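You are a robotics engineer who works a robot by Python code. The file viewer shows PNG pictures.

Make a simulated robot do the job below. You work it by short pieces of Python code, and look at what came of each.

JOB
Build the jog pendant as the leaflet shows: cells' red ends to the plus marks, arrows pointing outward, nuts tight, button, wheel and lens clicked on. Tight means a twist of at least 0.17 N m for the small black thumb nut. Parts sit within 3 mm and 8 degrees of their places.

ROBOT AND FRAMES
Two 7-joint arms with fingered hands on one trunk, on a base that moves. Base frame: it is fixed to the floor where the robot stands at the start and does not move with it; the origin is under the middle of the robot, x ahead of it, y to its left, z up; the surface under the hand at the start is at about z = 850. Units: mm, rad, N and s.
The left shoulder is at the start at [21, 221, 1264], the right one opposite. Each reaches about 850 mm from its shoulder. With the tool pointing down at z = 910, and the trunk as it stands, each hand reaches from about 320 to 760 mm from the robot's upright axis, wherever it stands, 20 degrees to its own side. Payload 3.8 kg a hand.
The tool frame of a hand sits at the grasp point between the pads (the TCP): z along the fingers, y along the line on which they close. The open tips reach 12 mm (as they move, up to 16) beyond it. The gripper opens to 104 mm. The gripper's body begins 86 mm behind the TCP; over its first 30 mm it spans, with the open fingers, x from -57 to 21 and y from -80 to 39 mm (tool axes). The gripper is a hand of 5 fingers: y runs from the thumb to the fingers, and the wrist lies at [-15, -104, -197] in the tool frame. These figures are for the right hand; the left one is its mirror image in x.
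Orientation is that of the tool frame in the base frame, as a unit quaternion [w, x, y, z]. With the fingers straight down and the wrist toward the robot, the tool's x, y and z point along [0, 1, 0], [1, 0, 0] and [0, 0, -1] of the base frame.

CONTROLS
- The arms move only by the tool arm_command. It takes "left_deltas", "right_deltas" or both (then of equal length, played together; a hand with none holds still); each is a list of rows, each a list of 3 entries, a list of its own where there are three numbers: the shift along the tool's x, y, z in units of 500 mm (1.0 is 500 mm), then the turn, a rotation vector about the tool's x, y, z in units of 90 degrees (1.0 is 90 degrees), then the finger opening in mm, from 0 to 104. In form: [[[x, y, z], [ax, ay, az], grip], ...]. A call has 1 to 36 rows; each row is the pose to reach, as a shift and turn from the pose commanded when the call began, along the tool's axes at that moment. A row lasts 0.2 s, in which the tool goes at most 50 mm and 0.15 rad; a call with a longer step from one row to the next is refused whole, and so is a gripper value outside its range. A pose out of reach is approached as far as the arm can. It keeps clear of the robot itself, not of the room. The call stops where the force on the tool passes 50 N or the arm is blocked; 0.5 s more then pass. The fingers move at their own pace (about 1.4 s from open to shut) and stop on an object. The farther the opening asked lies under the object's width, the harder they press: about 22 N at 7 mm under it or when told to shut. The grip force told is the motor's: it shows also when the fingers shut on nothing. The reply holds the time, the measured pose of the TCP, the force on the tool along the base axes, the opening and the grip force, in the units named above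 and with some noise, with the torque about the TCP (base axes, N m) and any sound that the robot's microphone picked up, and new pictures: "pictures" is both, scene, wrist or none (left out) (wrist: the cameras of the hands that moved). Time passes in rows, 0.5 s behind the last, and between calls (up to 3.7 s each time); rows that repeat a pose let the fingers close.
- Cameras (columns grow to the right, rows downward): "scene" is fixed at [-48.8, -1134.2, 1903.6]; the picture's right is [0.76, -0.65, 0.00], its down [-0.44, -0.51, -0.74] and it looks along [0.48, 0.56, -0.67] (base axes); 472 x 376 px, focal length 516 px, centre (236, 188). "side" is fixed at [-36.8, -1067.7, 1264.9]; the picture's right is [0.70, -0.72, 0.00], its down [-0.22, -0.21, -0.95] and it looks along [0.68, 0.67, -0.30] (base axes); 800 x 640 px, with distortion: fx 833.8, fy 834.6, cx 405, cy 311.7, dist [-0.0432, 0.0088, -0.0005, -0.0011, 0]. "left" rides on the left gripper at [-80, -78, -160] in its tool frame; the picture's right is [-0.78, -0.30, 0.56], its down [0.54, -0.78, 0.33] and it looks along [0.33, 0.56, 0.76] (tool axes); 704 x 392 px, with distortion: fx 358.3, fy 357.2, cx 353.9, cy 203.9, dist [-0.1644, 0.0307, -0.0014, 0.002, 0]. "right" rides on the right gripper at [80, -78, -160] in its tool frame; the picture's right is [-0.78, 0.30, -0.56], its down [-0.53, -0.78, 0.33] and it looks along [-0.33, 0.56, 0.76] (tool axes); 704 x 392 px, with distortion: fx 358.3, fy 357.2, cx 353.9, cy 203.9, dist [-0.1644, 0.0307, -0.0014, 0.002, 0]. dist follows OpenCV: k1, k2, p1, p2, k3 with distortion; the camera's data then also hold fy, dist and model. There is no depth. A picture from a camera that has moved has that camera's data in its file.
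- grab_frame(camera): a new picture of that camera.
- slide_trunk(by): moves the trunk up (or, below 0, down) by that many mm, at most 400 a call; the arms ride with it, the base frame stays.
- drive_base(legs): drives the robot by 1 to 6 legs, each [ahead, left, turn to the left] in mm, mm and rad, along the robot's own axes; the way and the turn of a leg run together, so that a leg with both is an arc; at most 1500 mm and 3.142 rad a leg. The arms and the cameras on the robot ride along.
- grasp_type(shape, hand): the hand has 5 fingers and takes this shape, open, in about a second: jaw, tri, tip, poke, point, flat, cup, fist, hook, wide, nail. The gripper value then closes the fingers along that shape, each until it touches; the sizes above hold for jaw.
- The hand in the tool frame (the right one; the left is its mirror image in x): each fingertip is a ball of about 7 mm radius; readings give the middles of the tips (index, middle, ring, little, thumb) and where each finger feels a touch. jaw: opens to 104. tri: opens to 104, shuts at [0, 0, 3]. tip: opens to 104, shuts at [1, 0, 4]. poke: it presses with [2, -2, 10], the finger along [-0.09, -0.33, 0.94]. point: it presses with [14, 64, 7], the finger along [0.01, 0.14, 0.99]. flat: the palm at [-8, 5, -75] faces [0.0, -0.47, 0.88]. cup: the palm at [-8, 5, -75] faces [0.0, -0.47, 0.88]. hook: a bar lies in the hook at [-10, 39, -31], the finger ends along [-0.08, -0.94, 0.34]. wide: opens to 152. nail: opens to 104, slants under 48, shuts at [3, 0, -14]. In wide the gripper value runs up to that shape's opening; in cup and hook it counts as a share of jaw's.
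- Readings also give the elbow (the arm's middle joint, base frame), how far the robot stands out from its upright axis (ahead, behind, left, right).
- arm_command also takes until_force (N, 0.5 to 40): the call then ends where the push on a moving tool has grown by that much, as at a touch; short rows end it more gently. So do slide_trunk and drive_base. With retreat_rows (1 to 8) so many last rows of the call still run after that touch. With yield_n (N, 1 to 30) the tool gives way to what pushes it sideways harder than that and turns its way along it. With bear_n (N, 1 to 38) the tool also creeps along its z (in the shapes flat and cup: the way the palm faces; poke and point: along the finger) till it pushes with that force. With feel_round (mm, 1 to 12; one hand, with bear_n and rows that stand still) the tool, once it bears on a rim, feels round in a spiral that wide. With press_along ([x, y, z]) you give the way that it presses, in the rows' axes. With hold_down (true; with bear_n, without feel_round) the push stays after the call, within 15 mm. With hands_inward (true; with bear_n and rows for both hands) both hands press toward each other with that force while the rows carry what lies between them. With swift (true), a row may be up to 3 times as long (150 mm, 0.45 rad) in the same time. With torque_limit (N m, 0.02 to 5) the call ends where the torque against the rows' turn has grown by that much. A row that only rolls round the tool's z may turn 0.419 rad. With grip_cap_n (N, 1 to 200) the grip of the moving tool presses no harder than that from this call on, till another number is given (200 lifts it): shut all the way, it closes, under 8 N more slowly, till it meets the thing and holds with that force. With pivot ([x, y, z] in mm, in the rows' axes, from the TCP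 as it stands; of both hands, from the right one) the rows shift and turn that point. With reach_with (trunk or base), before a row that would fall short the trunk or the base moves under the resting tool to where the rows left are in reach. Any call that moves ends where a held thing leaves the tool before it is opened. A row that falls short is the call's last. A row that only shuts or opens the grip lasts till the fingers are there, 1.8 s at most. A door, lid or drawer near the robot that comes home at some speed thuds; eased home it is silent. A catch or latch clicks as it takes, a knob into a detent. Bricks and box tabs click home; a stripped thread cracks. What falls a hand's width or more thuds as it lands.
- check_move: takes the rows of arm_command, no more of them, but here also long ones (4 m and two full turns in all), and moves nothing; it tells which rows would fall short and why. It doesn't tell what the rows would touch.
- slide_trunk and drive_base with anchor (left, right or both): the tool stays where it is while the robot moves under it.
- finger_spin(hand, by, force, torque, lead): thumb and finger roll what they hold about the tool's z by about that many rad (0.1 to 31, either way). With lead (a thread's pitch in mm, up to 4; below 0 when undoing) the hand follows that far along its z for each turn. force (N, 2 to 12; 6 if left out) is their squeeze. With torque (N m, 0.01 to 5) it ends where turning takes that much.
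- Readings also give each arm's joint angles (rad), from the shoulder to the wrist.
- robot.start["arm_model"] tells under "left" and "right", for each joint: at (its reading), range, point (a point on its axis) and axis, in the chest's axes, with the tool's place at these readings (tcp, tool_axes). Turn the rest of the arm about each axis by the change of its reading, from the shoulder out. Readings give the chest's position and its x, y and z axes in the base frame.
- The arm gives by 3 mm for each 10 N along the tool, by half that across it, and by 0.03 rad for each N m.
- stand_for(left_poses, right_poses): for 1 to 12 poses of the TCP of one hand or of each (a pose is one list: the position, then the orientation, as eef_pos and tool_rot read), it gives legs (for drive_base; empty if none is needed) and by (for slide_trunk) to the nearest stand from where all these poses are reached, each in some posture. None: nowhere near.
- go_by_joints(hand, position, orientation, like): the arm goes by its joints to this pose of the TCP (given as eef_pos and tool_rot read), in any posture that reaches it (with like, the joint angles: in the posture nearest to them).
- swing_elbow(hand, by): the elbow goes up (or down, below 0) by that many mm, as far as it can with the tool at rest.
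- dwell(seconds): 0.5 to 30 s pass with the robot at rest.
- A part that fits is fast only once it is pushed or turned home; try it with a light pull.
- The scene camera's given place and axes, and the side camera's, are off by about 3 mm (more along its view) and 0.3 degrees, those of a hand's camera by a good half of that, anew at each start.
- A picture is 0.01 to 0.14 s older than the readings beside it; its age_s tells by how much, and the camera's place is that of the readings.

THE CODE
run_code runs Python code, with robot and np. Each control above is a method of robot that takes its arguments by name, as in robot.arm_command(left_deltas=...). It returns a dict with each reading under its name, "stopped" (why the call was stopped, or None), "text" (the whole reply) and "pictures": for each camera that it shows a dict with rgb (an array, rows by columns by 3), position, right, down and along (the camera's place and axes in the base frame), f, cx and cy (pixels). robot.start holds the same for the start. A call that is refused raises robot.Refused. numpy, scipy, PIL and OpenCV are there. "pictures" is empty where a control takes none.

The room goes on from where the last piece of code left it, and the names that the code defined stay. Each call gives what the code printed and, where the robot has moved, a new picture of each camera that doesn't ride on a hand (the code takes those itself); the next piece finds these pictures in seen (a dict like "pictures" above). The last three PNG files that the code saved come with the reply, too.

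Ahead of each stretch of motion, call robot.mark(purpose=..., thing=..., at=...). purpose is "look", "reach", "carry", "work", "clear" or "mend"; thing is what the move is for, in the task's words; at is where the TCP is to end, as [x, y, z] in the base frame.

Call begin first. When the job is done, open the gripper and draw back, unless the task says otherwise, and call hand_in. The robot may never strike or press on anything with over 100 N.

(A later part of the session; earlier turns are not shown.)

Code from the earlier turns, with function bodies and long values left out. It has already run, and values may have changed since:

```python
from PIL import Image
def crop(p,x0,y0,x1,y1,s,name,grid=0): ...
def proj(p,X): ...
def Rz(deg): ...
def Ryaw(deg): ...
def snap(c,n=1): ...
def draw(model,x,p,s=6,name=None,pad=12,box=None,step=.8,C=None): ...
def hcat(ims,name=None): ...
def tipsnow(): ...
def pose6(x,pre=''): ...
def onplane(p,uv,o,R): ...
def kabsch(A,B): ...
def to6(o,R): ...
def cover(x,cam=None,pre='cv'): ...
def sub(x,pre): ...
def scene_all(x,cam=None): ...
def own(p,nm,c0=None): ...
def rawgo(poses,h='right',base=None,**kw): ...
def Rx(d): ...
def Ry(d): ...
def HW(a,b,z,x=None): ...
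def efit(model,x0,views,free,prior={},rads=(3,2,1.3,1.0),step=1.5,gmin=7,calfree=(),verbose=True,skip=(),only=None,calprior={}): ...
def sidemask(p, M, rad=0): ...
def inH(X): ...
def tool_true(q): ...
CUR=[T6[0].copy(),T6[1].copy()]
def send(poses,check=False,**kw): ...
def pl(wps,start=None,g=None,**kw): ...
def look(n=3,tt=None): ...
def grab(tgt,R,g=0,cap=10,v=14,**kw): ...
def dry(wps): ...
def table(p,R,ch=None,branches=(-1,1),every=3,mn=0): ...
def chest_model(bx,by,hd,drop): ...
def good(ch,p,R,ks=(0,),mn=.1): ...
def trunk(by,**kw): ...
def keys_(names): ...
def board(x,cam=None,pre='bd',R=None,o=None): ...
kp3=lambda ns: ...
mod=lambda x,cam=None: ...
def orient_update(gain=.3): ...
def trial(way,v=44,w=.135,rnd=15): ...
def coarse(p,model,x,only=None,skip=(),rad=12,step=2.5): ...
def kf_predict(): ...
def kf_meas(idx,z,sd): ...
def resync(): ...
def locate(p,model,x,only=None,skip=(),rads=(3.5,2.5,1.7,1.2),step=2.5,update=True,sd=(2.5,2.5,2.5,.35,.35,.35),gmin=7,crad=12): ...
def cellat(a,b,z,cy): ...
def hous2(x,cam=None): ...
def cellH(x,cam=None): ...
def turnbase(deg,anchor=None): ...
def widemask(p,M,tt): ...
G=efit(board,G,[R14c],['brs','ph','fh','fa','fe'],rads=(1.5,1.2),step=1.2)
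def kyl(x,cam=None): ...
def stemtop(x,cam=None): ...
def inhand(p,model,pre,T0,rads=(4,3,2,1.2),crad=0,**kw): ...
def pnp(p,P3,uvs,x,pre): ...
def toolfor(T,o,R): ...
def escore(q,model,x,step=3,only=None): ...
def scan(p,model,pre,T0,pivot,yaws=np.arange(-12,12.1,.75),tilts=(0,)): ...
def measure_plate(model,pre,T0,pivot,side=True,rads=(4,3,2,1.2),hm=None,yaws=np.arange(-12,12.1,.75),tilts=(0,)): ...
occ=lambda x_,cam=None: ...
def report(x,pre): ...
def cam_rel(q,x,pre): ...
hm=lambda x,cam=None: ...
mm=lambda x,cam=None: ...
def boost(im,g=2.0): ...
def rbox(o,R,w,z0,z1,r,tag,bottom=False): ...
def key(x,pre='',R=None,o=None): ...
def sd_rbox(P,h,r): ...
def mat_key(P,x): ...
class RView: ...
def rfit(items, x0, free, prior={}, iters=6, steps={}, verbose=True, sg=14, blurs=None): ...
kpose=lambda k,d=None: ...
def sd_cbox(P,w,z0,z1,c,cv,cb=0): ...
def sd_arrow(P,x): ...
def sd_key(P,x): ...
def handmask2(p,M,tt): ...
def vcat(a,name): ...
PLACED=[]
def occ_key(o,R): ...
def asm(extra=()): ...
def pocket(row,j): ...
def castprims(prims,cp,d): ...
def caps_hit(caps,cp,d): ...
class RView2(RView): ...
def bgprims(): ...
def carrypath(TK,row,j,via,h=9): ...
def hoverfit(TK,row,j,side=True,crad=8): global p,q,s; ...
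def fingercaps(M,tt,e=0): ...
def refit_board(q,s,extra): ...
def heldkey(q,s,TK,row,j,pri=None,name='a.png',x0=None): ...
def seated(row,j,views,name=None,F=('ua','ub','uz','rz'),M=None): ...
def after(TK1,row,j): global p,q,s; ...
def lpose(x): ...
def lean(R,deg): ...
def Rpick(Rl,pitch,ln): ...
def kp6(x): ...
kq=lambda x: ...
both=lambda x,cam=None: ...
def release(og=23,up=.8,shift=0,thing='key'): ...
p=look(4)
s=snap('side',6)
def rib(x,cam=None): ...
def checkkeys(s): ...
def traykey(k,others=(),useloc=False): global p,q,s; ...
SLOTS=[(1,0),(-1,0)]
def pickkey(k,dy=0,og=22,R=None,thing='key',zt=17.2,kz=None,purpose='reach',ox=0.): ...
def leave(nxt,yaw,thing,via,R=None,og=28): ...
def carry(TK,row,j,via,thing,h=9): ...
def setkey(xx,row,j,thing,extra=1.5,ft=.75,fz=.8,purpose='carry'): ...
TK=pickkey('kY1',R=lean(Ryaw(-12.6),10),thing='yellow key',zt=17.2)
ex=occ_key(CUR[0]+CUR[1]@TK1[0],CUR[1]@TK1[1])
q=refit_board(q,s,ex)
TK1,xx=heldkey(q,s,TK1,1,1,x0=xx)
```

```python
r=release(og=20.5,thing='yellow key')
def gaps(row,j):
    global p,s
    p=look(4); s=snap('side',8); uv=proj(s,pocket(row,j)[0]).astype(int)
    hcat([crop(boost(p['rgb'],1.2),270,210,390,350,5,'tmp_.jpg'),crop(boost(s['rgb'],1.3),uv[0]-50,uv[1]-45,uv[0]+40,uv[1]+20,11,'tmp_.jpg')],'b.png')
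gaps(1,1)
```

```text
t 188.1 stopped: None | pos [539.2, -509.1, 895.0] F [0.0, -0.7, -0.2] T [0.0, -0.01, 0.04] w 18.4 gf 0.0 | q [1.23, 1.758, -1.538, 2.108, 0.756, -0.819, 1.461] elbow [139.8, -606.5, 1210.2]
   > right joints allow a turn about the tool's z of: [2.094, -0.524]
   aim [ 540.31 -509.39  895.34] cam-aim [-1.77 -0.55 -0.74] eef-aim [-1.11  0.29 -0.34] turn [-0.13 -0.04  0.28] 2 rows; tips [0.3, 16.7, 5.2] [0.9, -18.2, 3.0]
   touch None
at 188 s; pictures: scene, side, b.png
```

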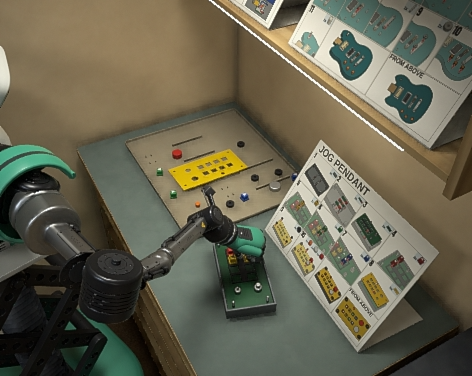

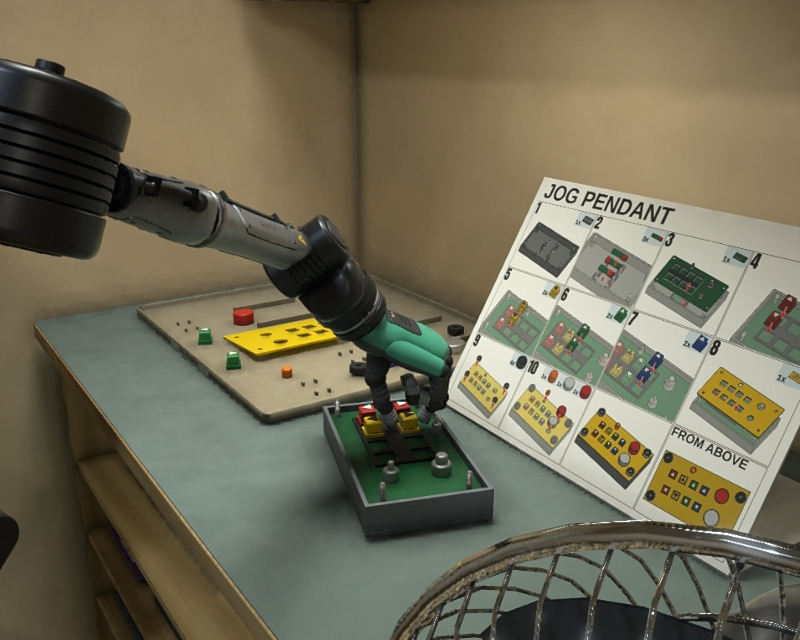

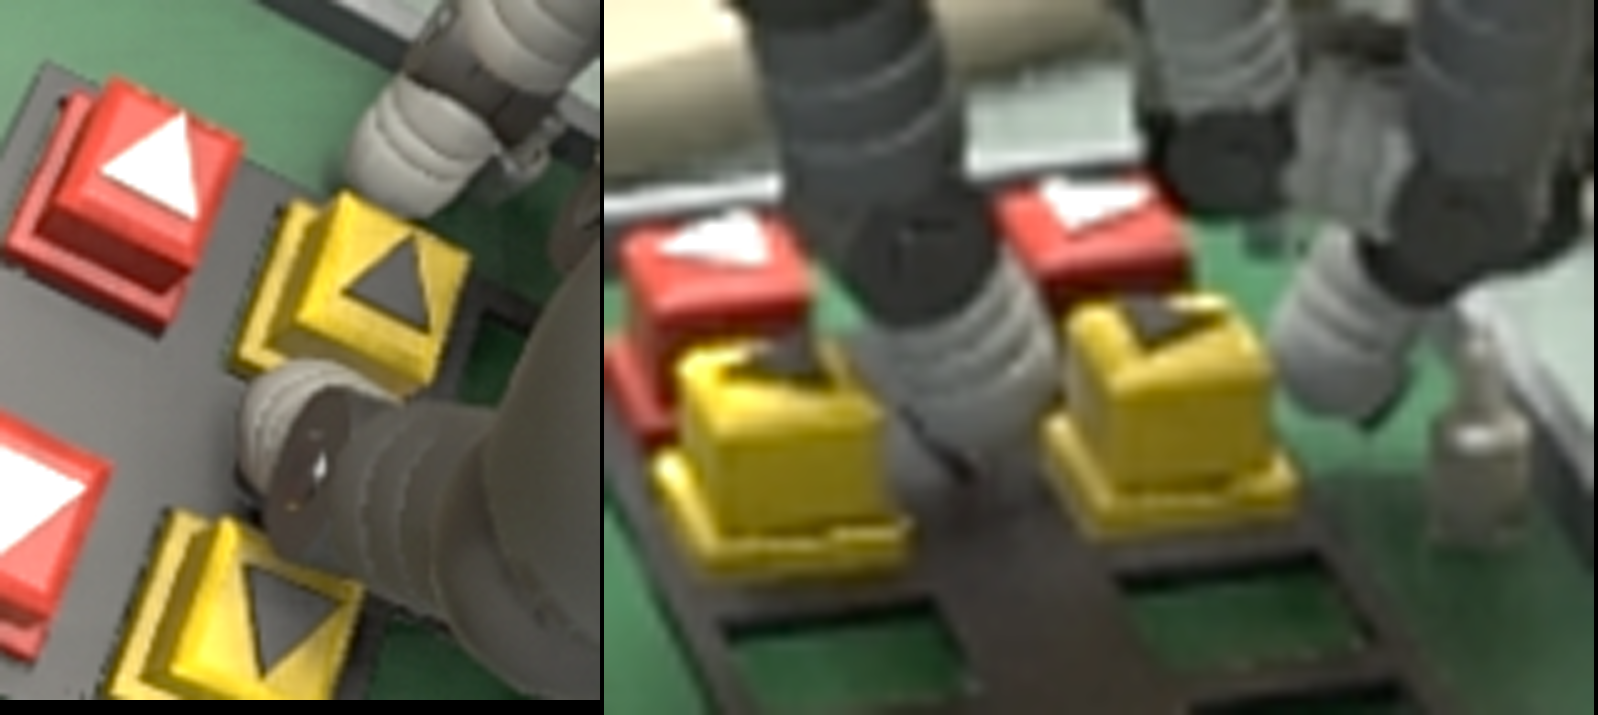

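```python
PLACED.append(pocket(1,1)); SLOTS.append((1,1))
r=leave([549.5,-173.5,901],-33.3,'green key',[([545,-340,945],-32)])
traykey('kG2',['kG1'],useloc=True); checkkeys(s)
```

```text
t 191.4 stopped: None | pos [549.2, -173.7, 901.6] F [0.2, -0.3, 0.4] T [0.0, 0.0, 0.01] w 29.2 gf 0.1 | q [1.293, 0.674, -1.491, 2.018, 0.651, -1.824, 1.939] elbow [377.7, -448.6, 1114.3]
   > right joints allow a turn about the tool's z of: [1.047, -4.712]
   aim [ 549.5 -173.5  901. ] cam-aim [-0.67 -1.85  0.22] eef-aim [-0.3 -0.2  0.6] turn [-0.22  0.   -0.08] 14 rows; tips [-0.8, 21.1, 4.2] [-0.2, -22.4, 3.8]
 [v38 n=411 e=0.19]
   cal v38 [-0.11  1.18  0.5  -0.02  0.09  0.13] sd [0.48 0.28 0.25 0.06 0.11 0.05]
   true-aim [-1.06 -0.41 -0.73] turn [-0.05 -0.06 -0.15]
dx=0.11(0.02) dy=0.10(0.01) dz=-0.31(0.06) kG2a=-31.32(0.44) kG1a=144.20(0.08) | e [4.1 4.4] it 0
dx=0.10(0.02) dy=0.10(0.01) dz=-0.28(0.06) kG2a=-31.57(0.44) kG1a=144.20(0.08) | e [4.  4.4] it 1
ua=0.53(0.05) uz=0.92(0.04) rz=1.01(0.49) | e [9.3] it 3
ua=0.28(0.05) uz=1.12(0.04) rz=0.53(0.45) | e [11.2] it 3
ua=0.03(0.03) uz=0.38(0.02) rz=-0.12(0.25) | e [10.5] it 0
ua=0.65(0.03) uz=0.30(0.03) rz=0.69(0.27) | e [8.9] it 1
at 191 s; pictures: scene, side, b.png, a.png
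```

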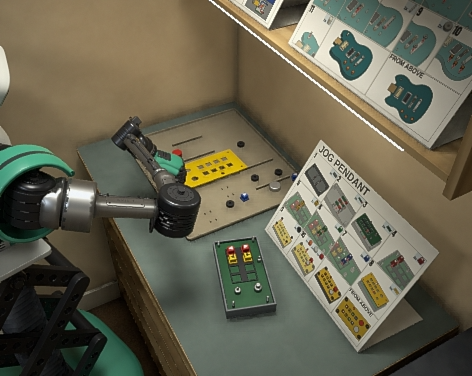

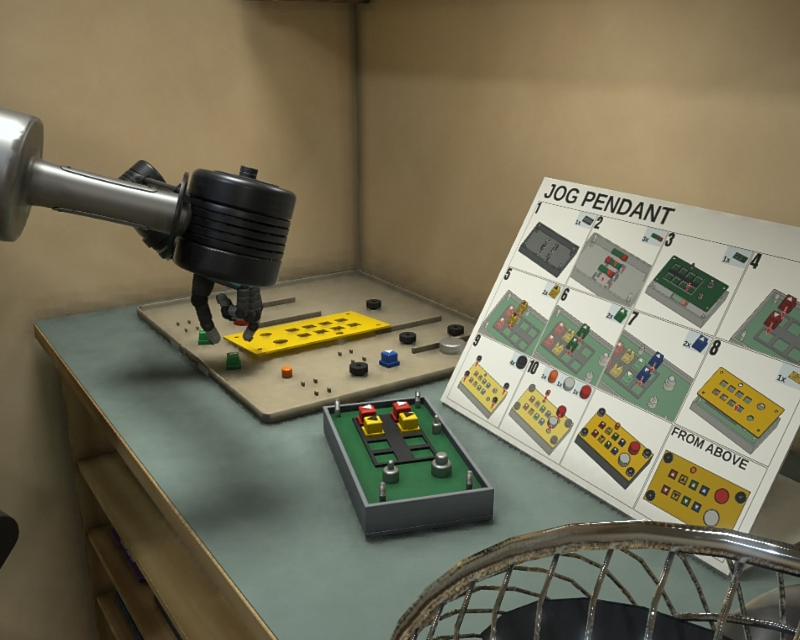

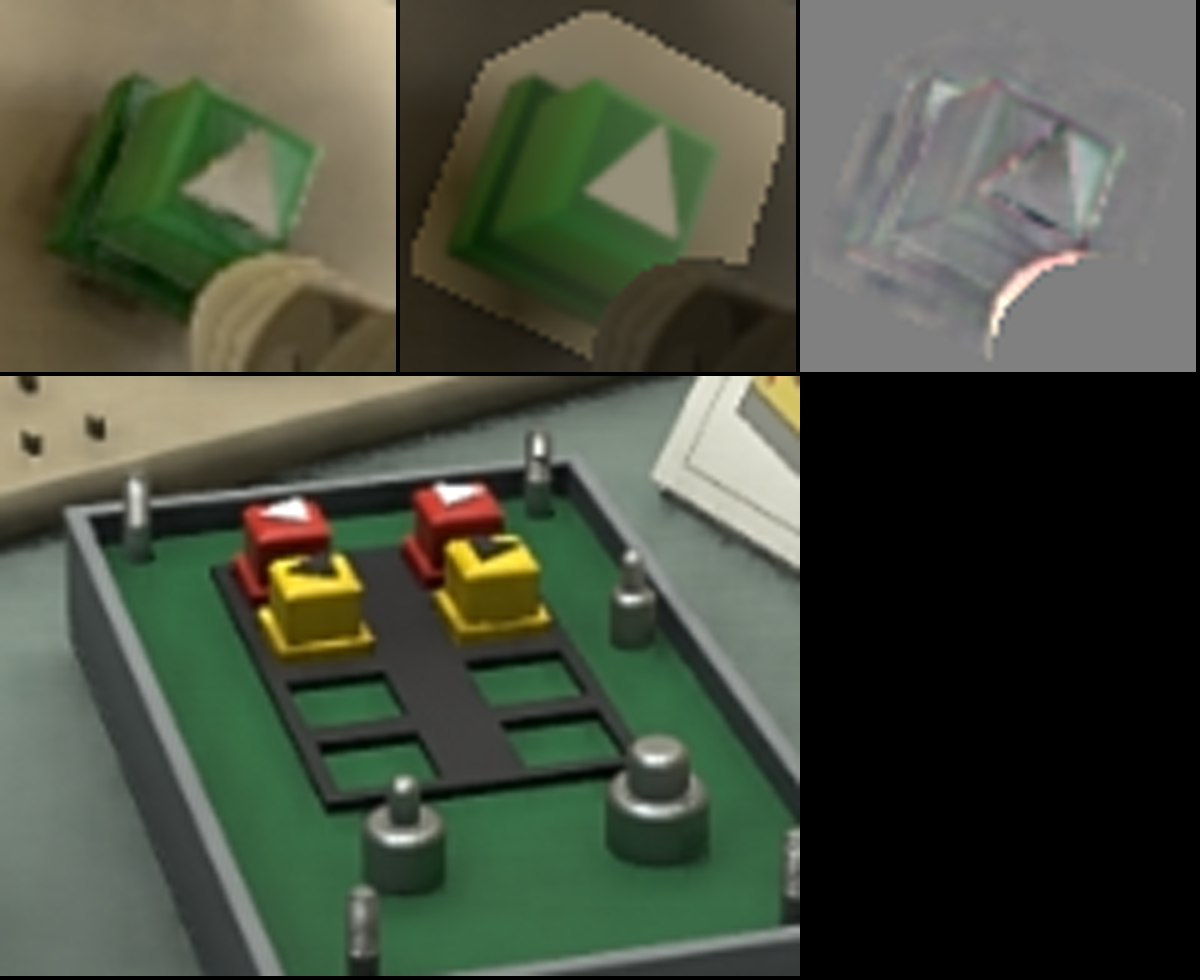

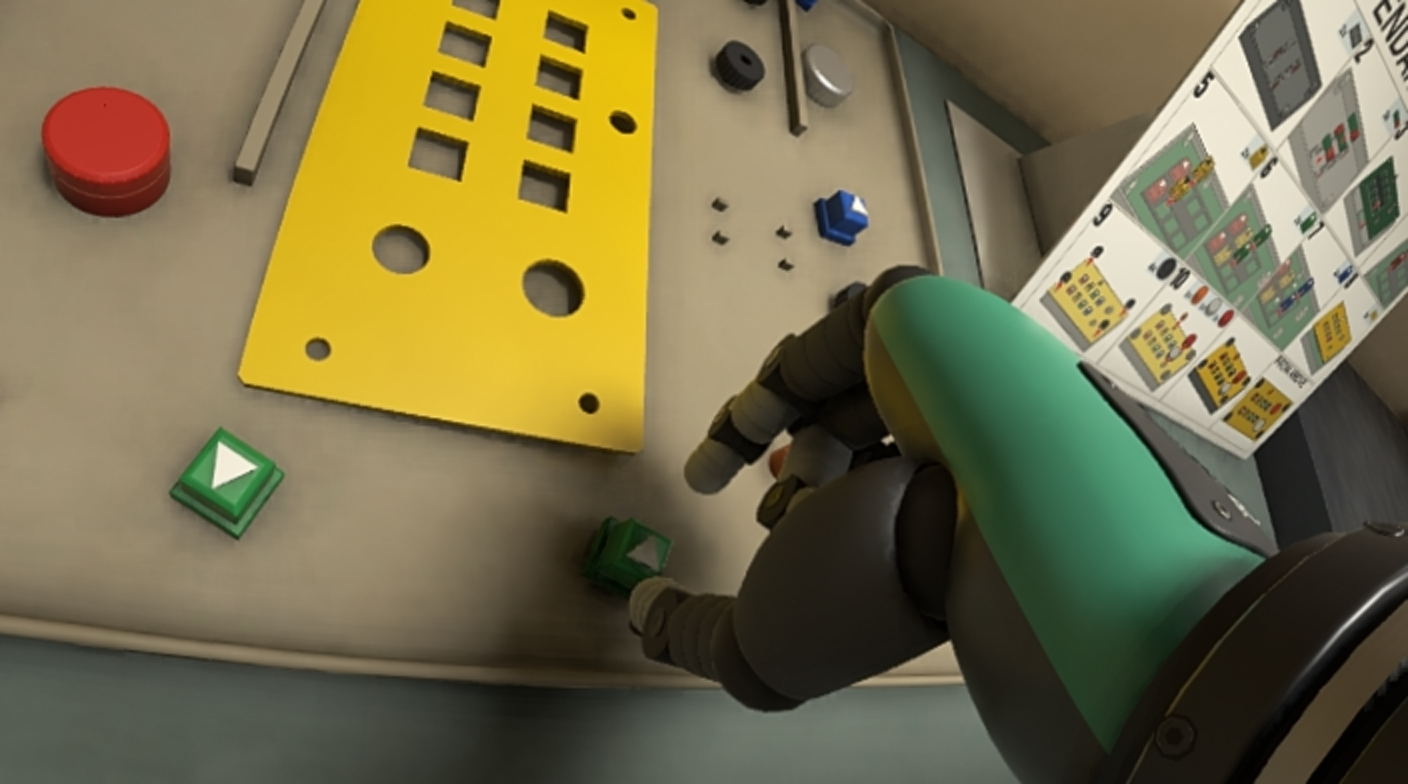

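```python
qG2=p; G['kG2a']=-32.3
TK=pickkey('kG2',thing='green key',zt=17.4); resync()
r=carry(TK,1,2,[([547,-205,932],-32),([540,-370,950],-31)],'green key',h=11)
TK1,xx=hoverfit(TK,1,2)
```

```text
t 194.0 stopped: None | pos [549.4, -172.2, 874.7] F [-0.2, 0.7, -1.1] T [-0.04, 0.01, -0.01] w 14.3 gf 12.0 | q [1.253, 0.665, -1.52, 1.983, 0.6, -1.772, 1.941] elbow [376.8, -445.9, 1100.8]
   > right_mean force: [-0.01, 0.12, 0.0]
   > right_touch: [[0.9, 8.1, 2.9], -, -, -, [0.6, -7.6, 1.6]]
   > right joints allow a turn about the tool's z of: [1.222, -4.538]
   aim [ 549.59 -174.04  874.1 ] cam-aim [ 0.67  1.48 -0.05] eef-aim [-0.19  1.84  0.6 ] turn [-0.19  0.05 -0.26] 7 rows; tips [1.1, 12.4, 4.0] [-0.4, -13.5, 2.4]
t 196.9 stopped: None | pos [525.2, -530.6, 904.9] F [-1.1, -0.5, 0.6] T [0.04, 0.0, 0.01] w 14.5 gf 11.3 | q [1.25, 1.765, -1.497, 2.121, 0.799, -0.981, 1.319] elbow [137.8, -602.8, 1209.4]
   > right_touch: [[1.3, 8.0, 3.0], -, -, -, [1.3, -8.6, 2.3]]
   > right joints allow a turn about the tool's z of: [2.094, -3.665]
   aim [ 525.91 -533.55  904.57] cam-aim [-0.35  1.71  1.21] eef-aim [-0.71  2.95  0.33] turn [ 0.04 -0.12 -0.15] 12 rows; tips [1.1, 12.4, 4.0] [-0.4, -13.5, 2.4]
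 [v39 n=386 e=0.22]
   cal v39 [ 0.09 -0.43 -0.31 -0.12 -0.12  0.18] sd [0.77 0.42 0.18 0.12 0.21 0.07]
   true-aim [-0.02  0.58  0.07] turn [ 0.19  0.   -0.16]
   expected {'ua': -0.91, 'ub': 0.99, 'uz': 11.4, 'ra': 0.16, 'rb': 0.08, 'rz': -0.18}
ua=-0.54(0.10) ub=-0.04(0.11) uz=11.24(0.07) ra=4.06(0.37) rb=2.26(0.30) rz=2.54(0.26) | e [7.9 6.3] it 4
ua=-0.73(0.10) ub=-1.26(0.08) uz=10.94(0.06) ra=0.90(0.27) rb=3.06(0.30) rz=0.94(0.24) | e [5.4 5.2] it 2
ua=-0.79(0.09) ub=-1.38(0.08) uz=10.90(0.07) ra=0.58(0.29) rb=3.26(0.28) rz=0.89(0.24) | e [5.2 5.2] it 2
ua=-0.80(0.10) ub=-1.38(0.08) uz=10.91(0.07) ra=0.58(0.29) rb=3.28(0.29) rz=0.93(0.24) | e [5.2 5.3] it 0
   in tool [-0.67  0.24 16.68]
at 197 s; pictures: scene, side, b.png, a.png
```

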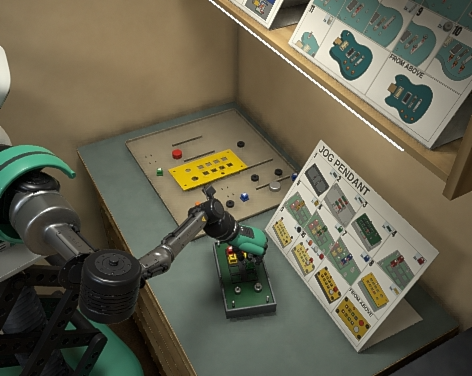

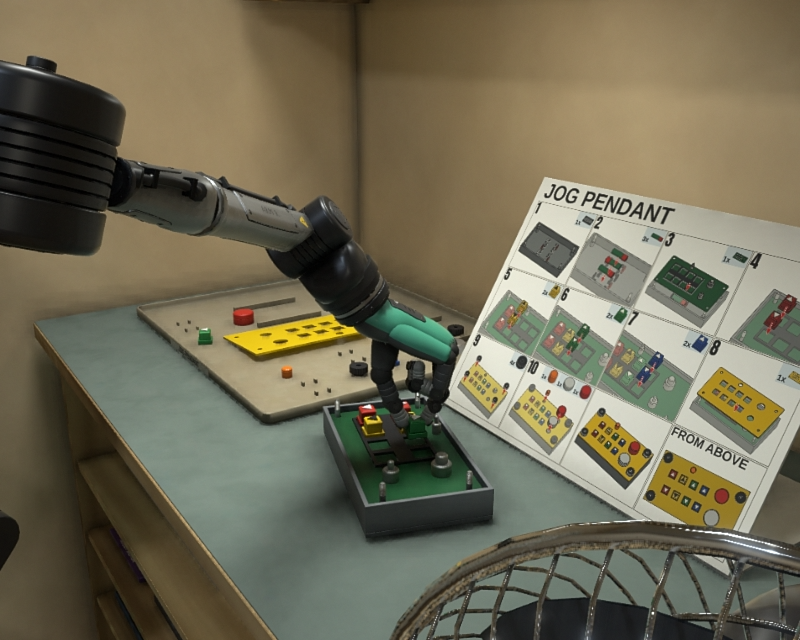

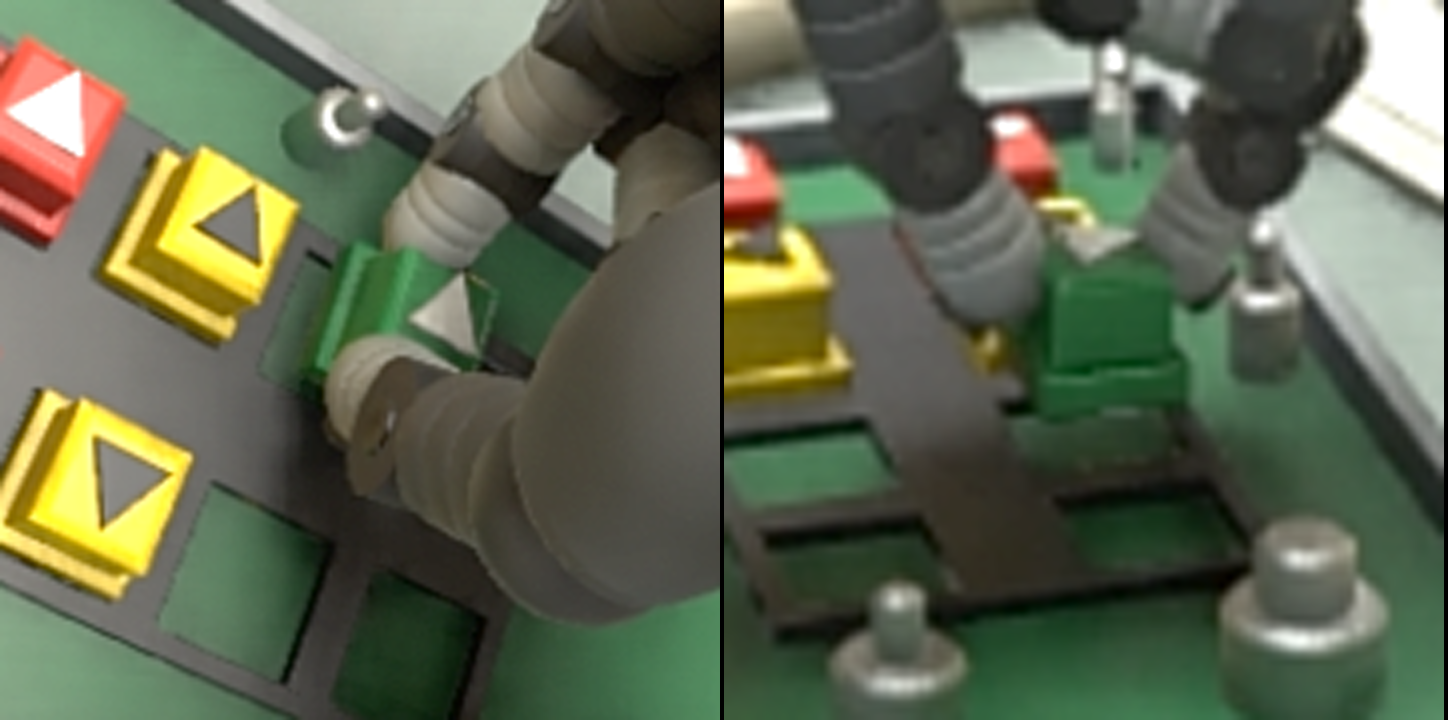

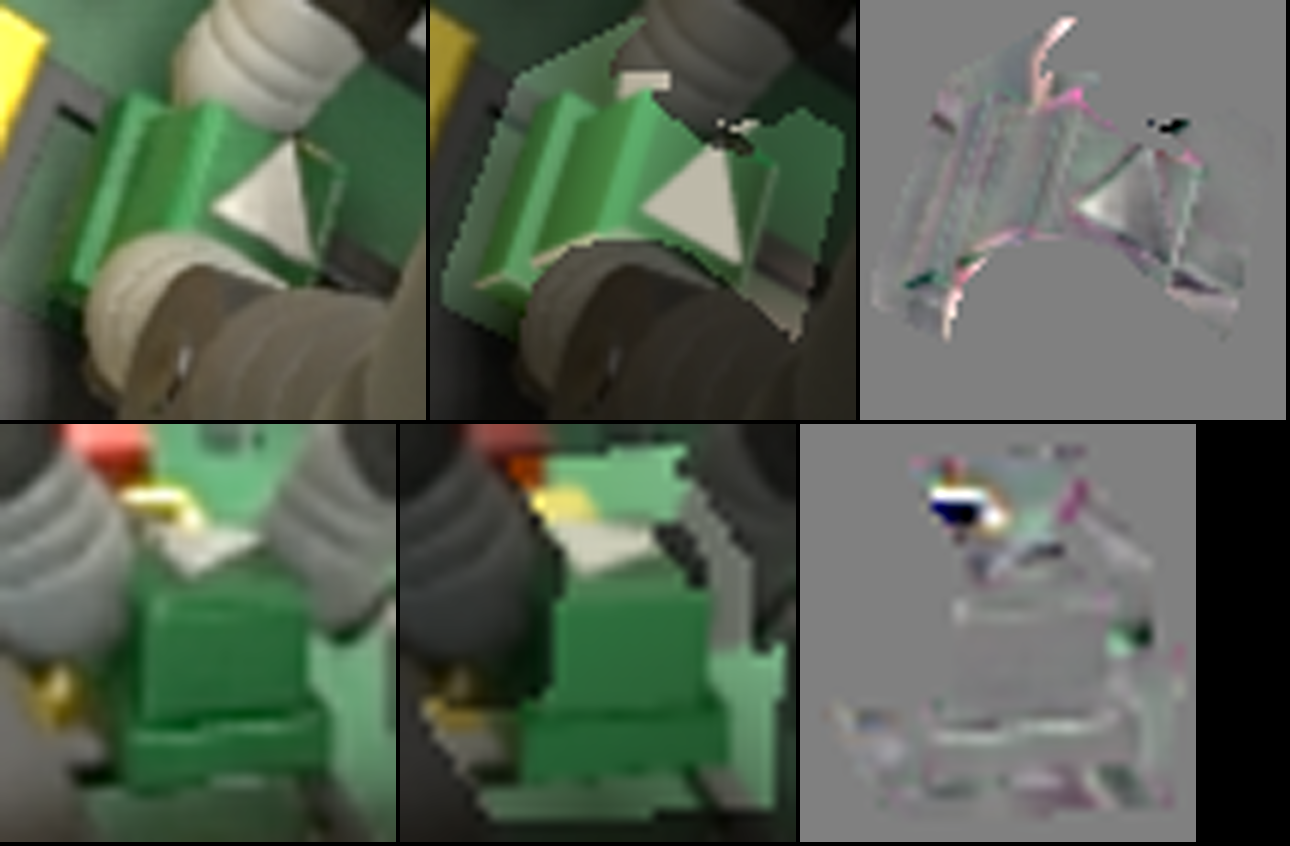

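```python
xx['ua']-=.1; xx['ub']+=.15
r,tp=setkey(xx,1,2,'green key',ft=.7)
TK2,x2=after(TK1,1,2)
```

```text
t 198.8 stopped: stopped in row 7 (right hand): the force on the tool changed by as much as was asked; the commanded pose now lies on the row's line, as far along as the tool got | pos [526.4, -529.5, 896.3] F [0.1, 0.1, 0.5] T [0.03, -0.03, 0.01] w 14.3 gf 11.7 | q [1.229, 1.752, -1.52, 2.133, 0.696, -0.976, 1.405] elbow [141.8, -603.5, 1208.7]
   > right_touch: [[0.7, 8.2, 3.3], -, -, -, [0.8, -7.5, 1.7]]
   > right joints allow a turn about the tool's z of: [1.92, -0.698]
   > stopped in row 7 (right hand): the force on the tool changed by as much as was asked; the commanded pose now lies on the row's line, as far along as the tool got
   aim [ 526.52 -531.24  892.52] cam-aim [1.3  0.69 3.53] eef-aim [-0.12  1.74  3.78] turn [-0.04 -0.28  0.06] 7 rows; tips [1.1, 12.4, 4.0] [0.9, -13.5, 1.8]
   planned seat [ 526.52 -531.24  894.02]
 [v40 n=356 e=0.22]
   cal v40 [ 0.33 -0.42  0.29 -0.03 -0.16  0.05] sd [0.73 0.39 0.15 0.11 0.21 0.07]
   true-aim [ 0.44  0.06 -0.21] turn [0.17 0.   0.01]
   expected {'ua': 0.45, 'ub': 0.12, 'uz': 1.94, 'ra': 0.15, 'rb': 0.97, 'rz': 0.35}
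ua=0.02(0.10) ub=0.27(0.07) uz=2.03(0.05) ra=-0.70(0.26) rb=1.33(0.32) rz=-1.36(0.27) | e [5.1 4. ] it 4
ua=-0.03(0.12) ub=0.29(0.08) uz=2.07(0.06) ra=-0.64(0.28) rb=1.38(0.36) rz=-1.35(0.28) | e [4.9 4. ] it 2
   in tool [-0.5  -0.23 16.53]
at 199 s; pictures: scene, side, b.png, a.png
```

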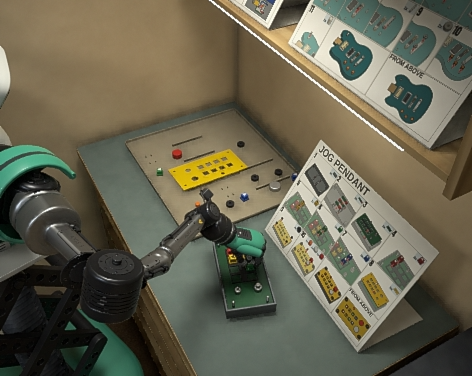

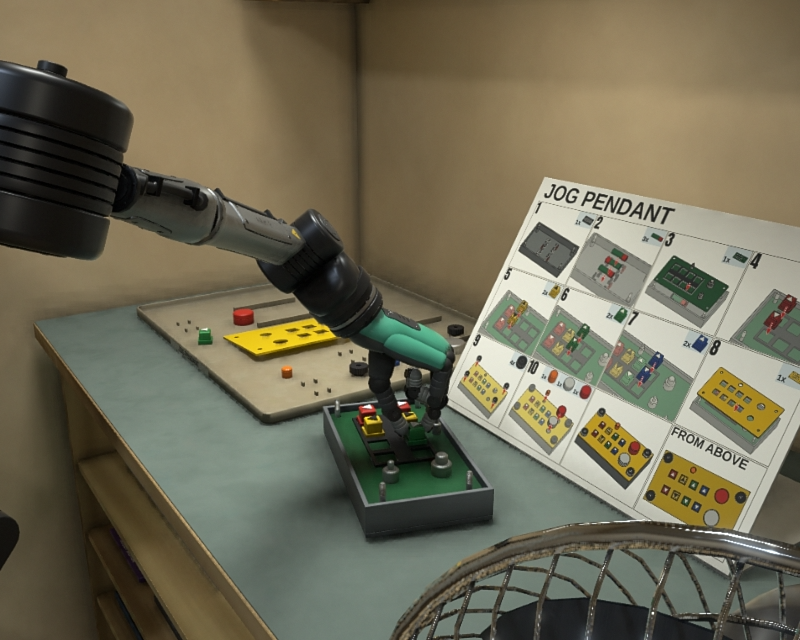

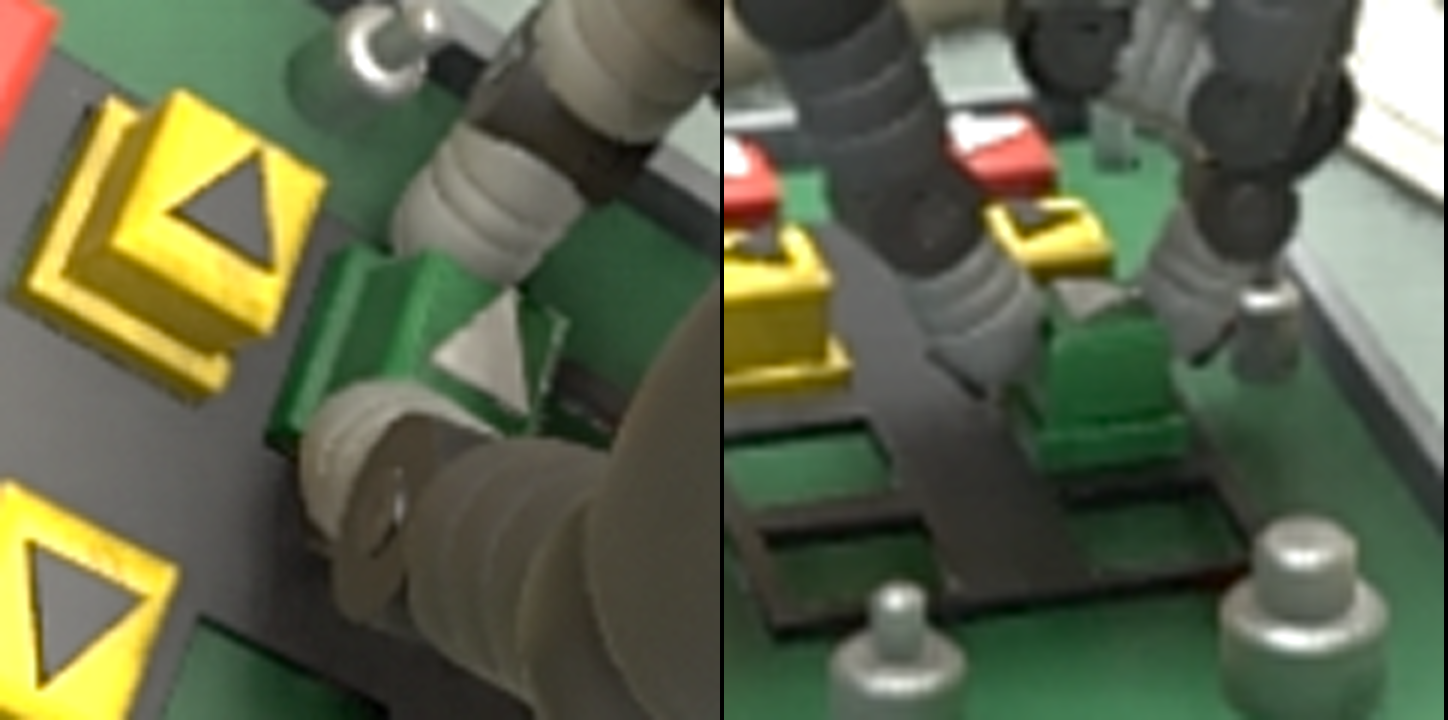

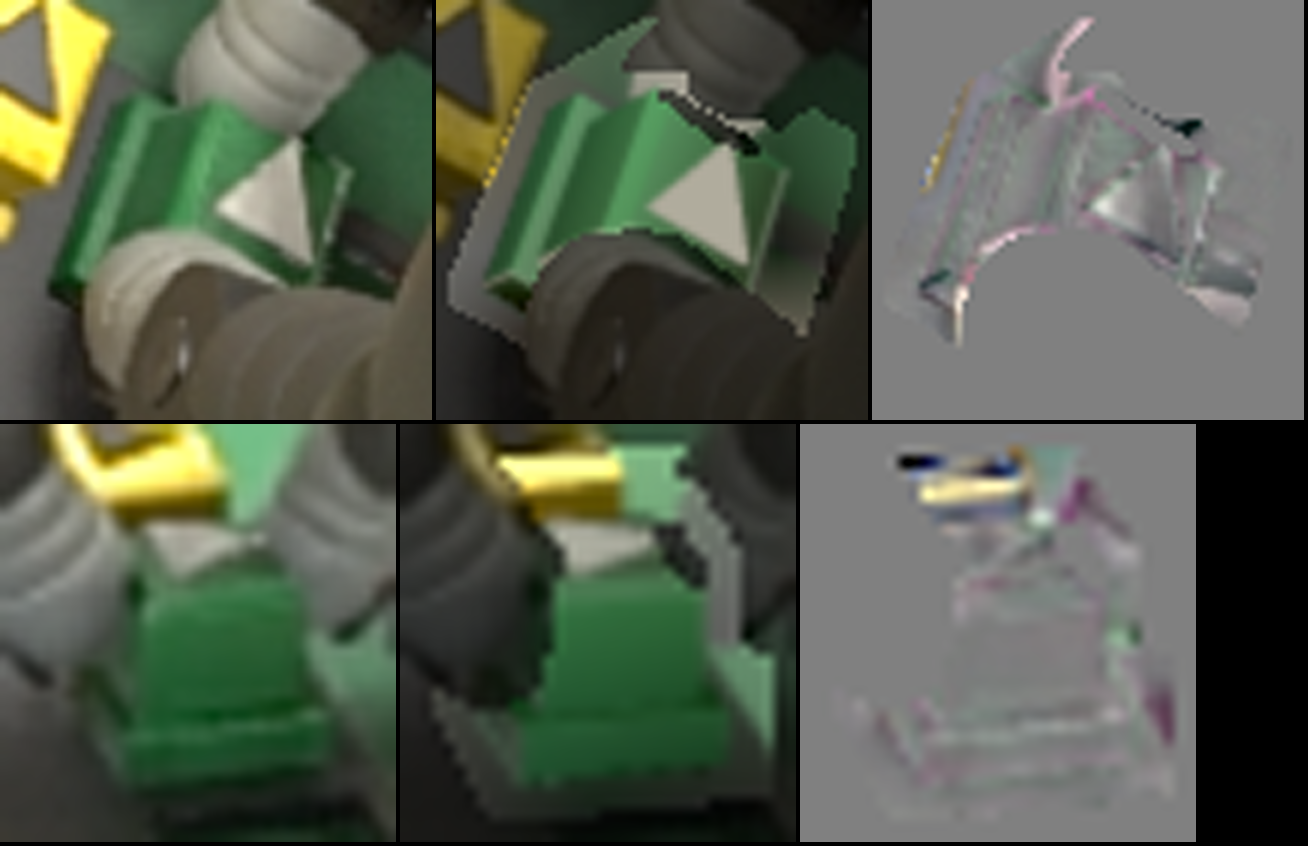

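```python
r=release(og=23,up=-1.2,thing='green key')
assert not r.get('right_touch')
gaps(1,2); x=seated(1,2,[s],F=('ua','uz','rz'))
```

```text
t 200.4 stopped: None | pos [526.8, -530.4, 894.3] F [-0.1, -0.1, 0.1] T [0.0, -0.01, 0.02] w 23.7 gf 0.1 | q [1.227, 1.751, -1.524, 2.133, 0.693, -0.974, 1.408] elbow [139.9, -606.7, 1207.8]
   > right joints allow a turn about the tool's z of: [1.92, -0.524]
   aim [ 526.96 -531.18  894.76] cam-aim [0.09 0.87 1.29] eef-aim [-0.16  0.78 -0.46] turn [-0.07 -0.17  0.07] 2 rows; tips [0.3, 18.2, 4.1] [1.2, -19.1, 3.0]
   touch None
ua=0.21(0.11) uz=1.04(0.08) rz=0.20(0.93) | e [6.7] it 1
at 200 s; pictures: scene, side, b.png
```

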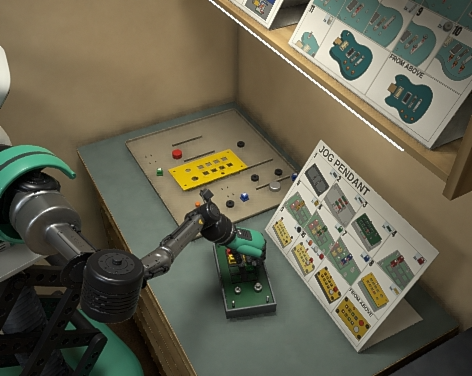

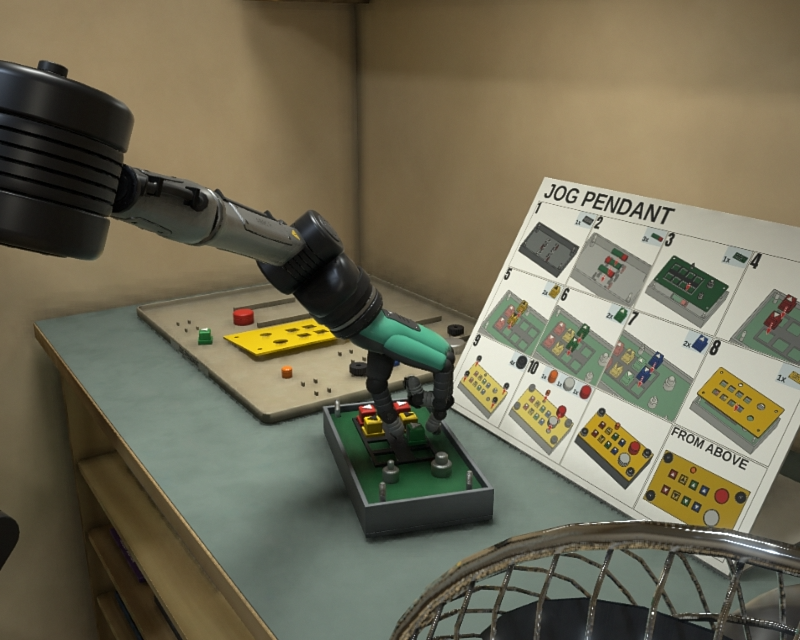

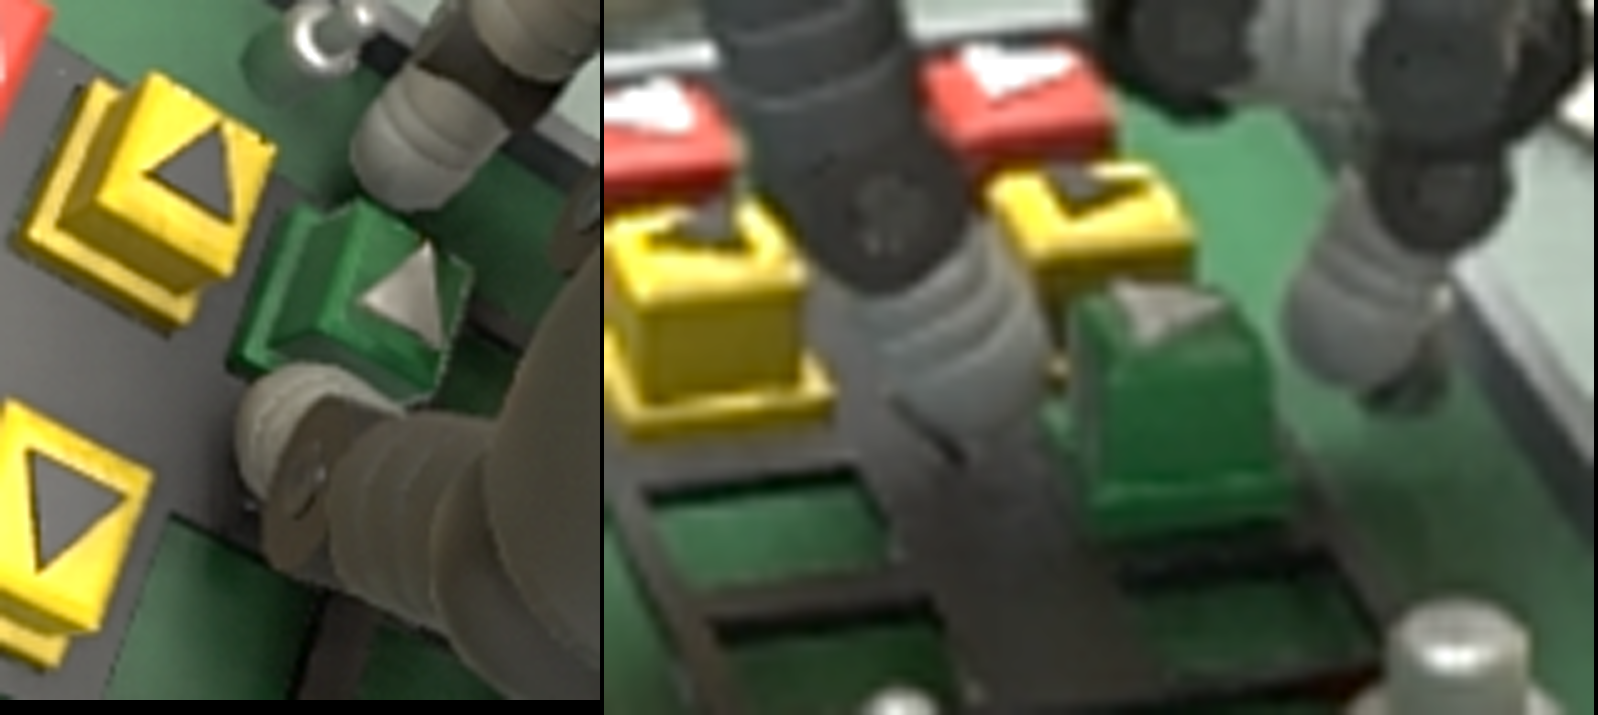

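```python
PLACED.append(pocket(1,2)); SLOTS.append((1,2))
r=leave([577.6,-62.9,901],-35.8,'green key',[([555,-300,948],-33)])
traykey('kG1',useloc=True); qG1=p; checkkeys(s)
Image.open('b.png').save('c.png')
```

```text
t 204.2 stopped: None | pos [578.1, -61.0, 903.4] F [1.6, -0.6, 1.1] T [-0.01, 0.0, 0.01] w 29.3 gf 0.1 | q [1.325, 0.265, -1.48, 1.618, 0.658, -1.866, 1.963] elbow [409.2, -335.8, 1106.8]
   > right joints allow a turn about the tool's z of: [1.396, -4.363]
   aim [577.6 -62.9 901. ] cam-aim [ 0.96 -1.    1.51] eef-aim [0.5 1.9 2.4] turn [0.03 0.1  0.09] 17 rows; tips [0.1, 21.3, 3.9] [0.3, -22.1, 3.1]
 [v41 n=408 e=0.12]
   cal v41 [ 0.32 -0.3  -0.72  0.02 -0.24 -0.02] sd [0.44 0.43 0.48 0.09 0.09 0.05]
   true-aim [0.27 0.8  0.41] turn [ 0.22 -0.01  0.11]
dx=-0.34(0.04) dy=-0.93(0.11) dz=-0.22(0.18) kG1a=144.29(0.41) | e [3.3] it 4
dx=-0.35(0.04) dy=-0.92(0.11) dz=-0.20(0.18) kG1a=144.27(0.39) | e [3.4] it 0
ua=0.57(0.05) uz=0.93(0.05) rz=1.25(0.46) | e [10.6] it 3
ua=0.31(0.05) uz=1.10(0.04) rz=0.85(0.43) | e [10.7] it 2
ua=0.04(0.03) uz=0.39(0.02) rz=-0.06(0.25) | e [10.3] it 0
ua=0.59(0.03) uz=0.37(0.03) rz=0.23(0.30) | e [11.2] it 0
ua=0.28(0.06) uz=1.01(0.04) rz=-1.78(0.49) | e [6.] it 3
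at 204 s; pictures: scene, side, b.png, a.png, c.png
```

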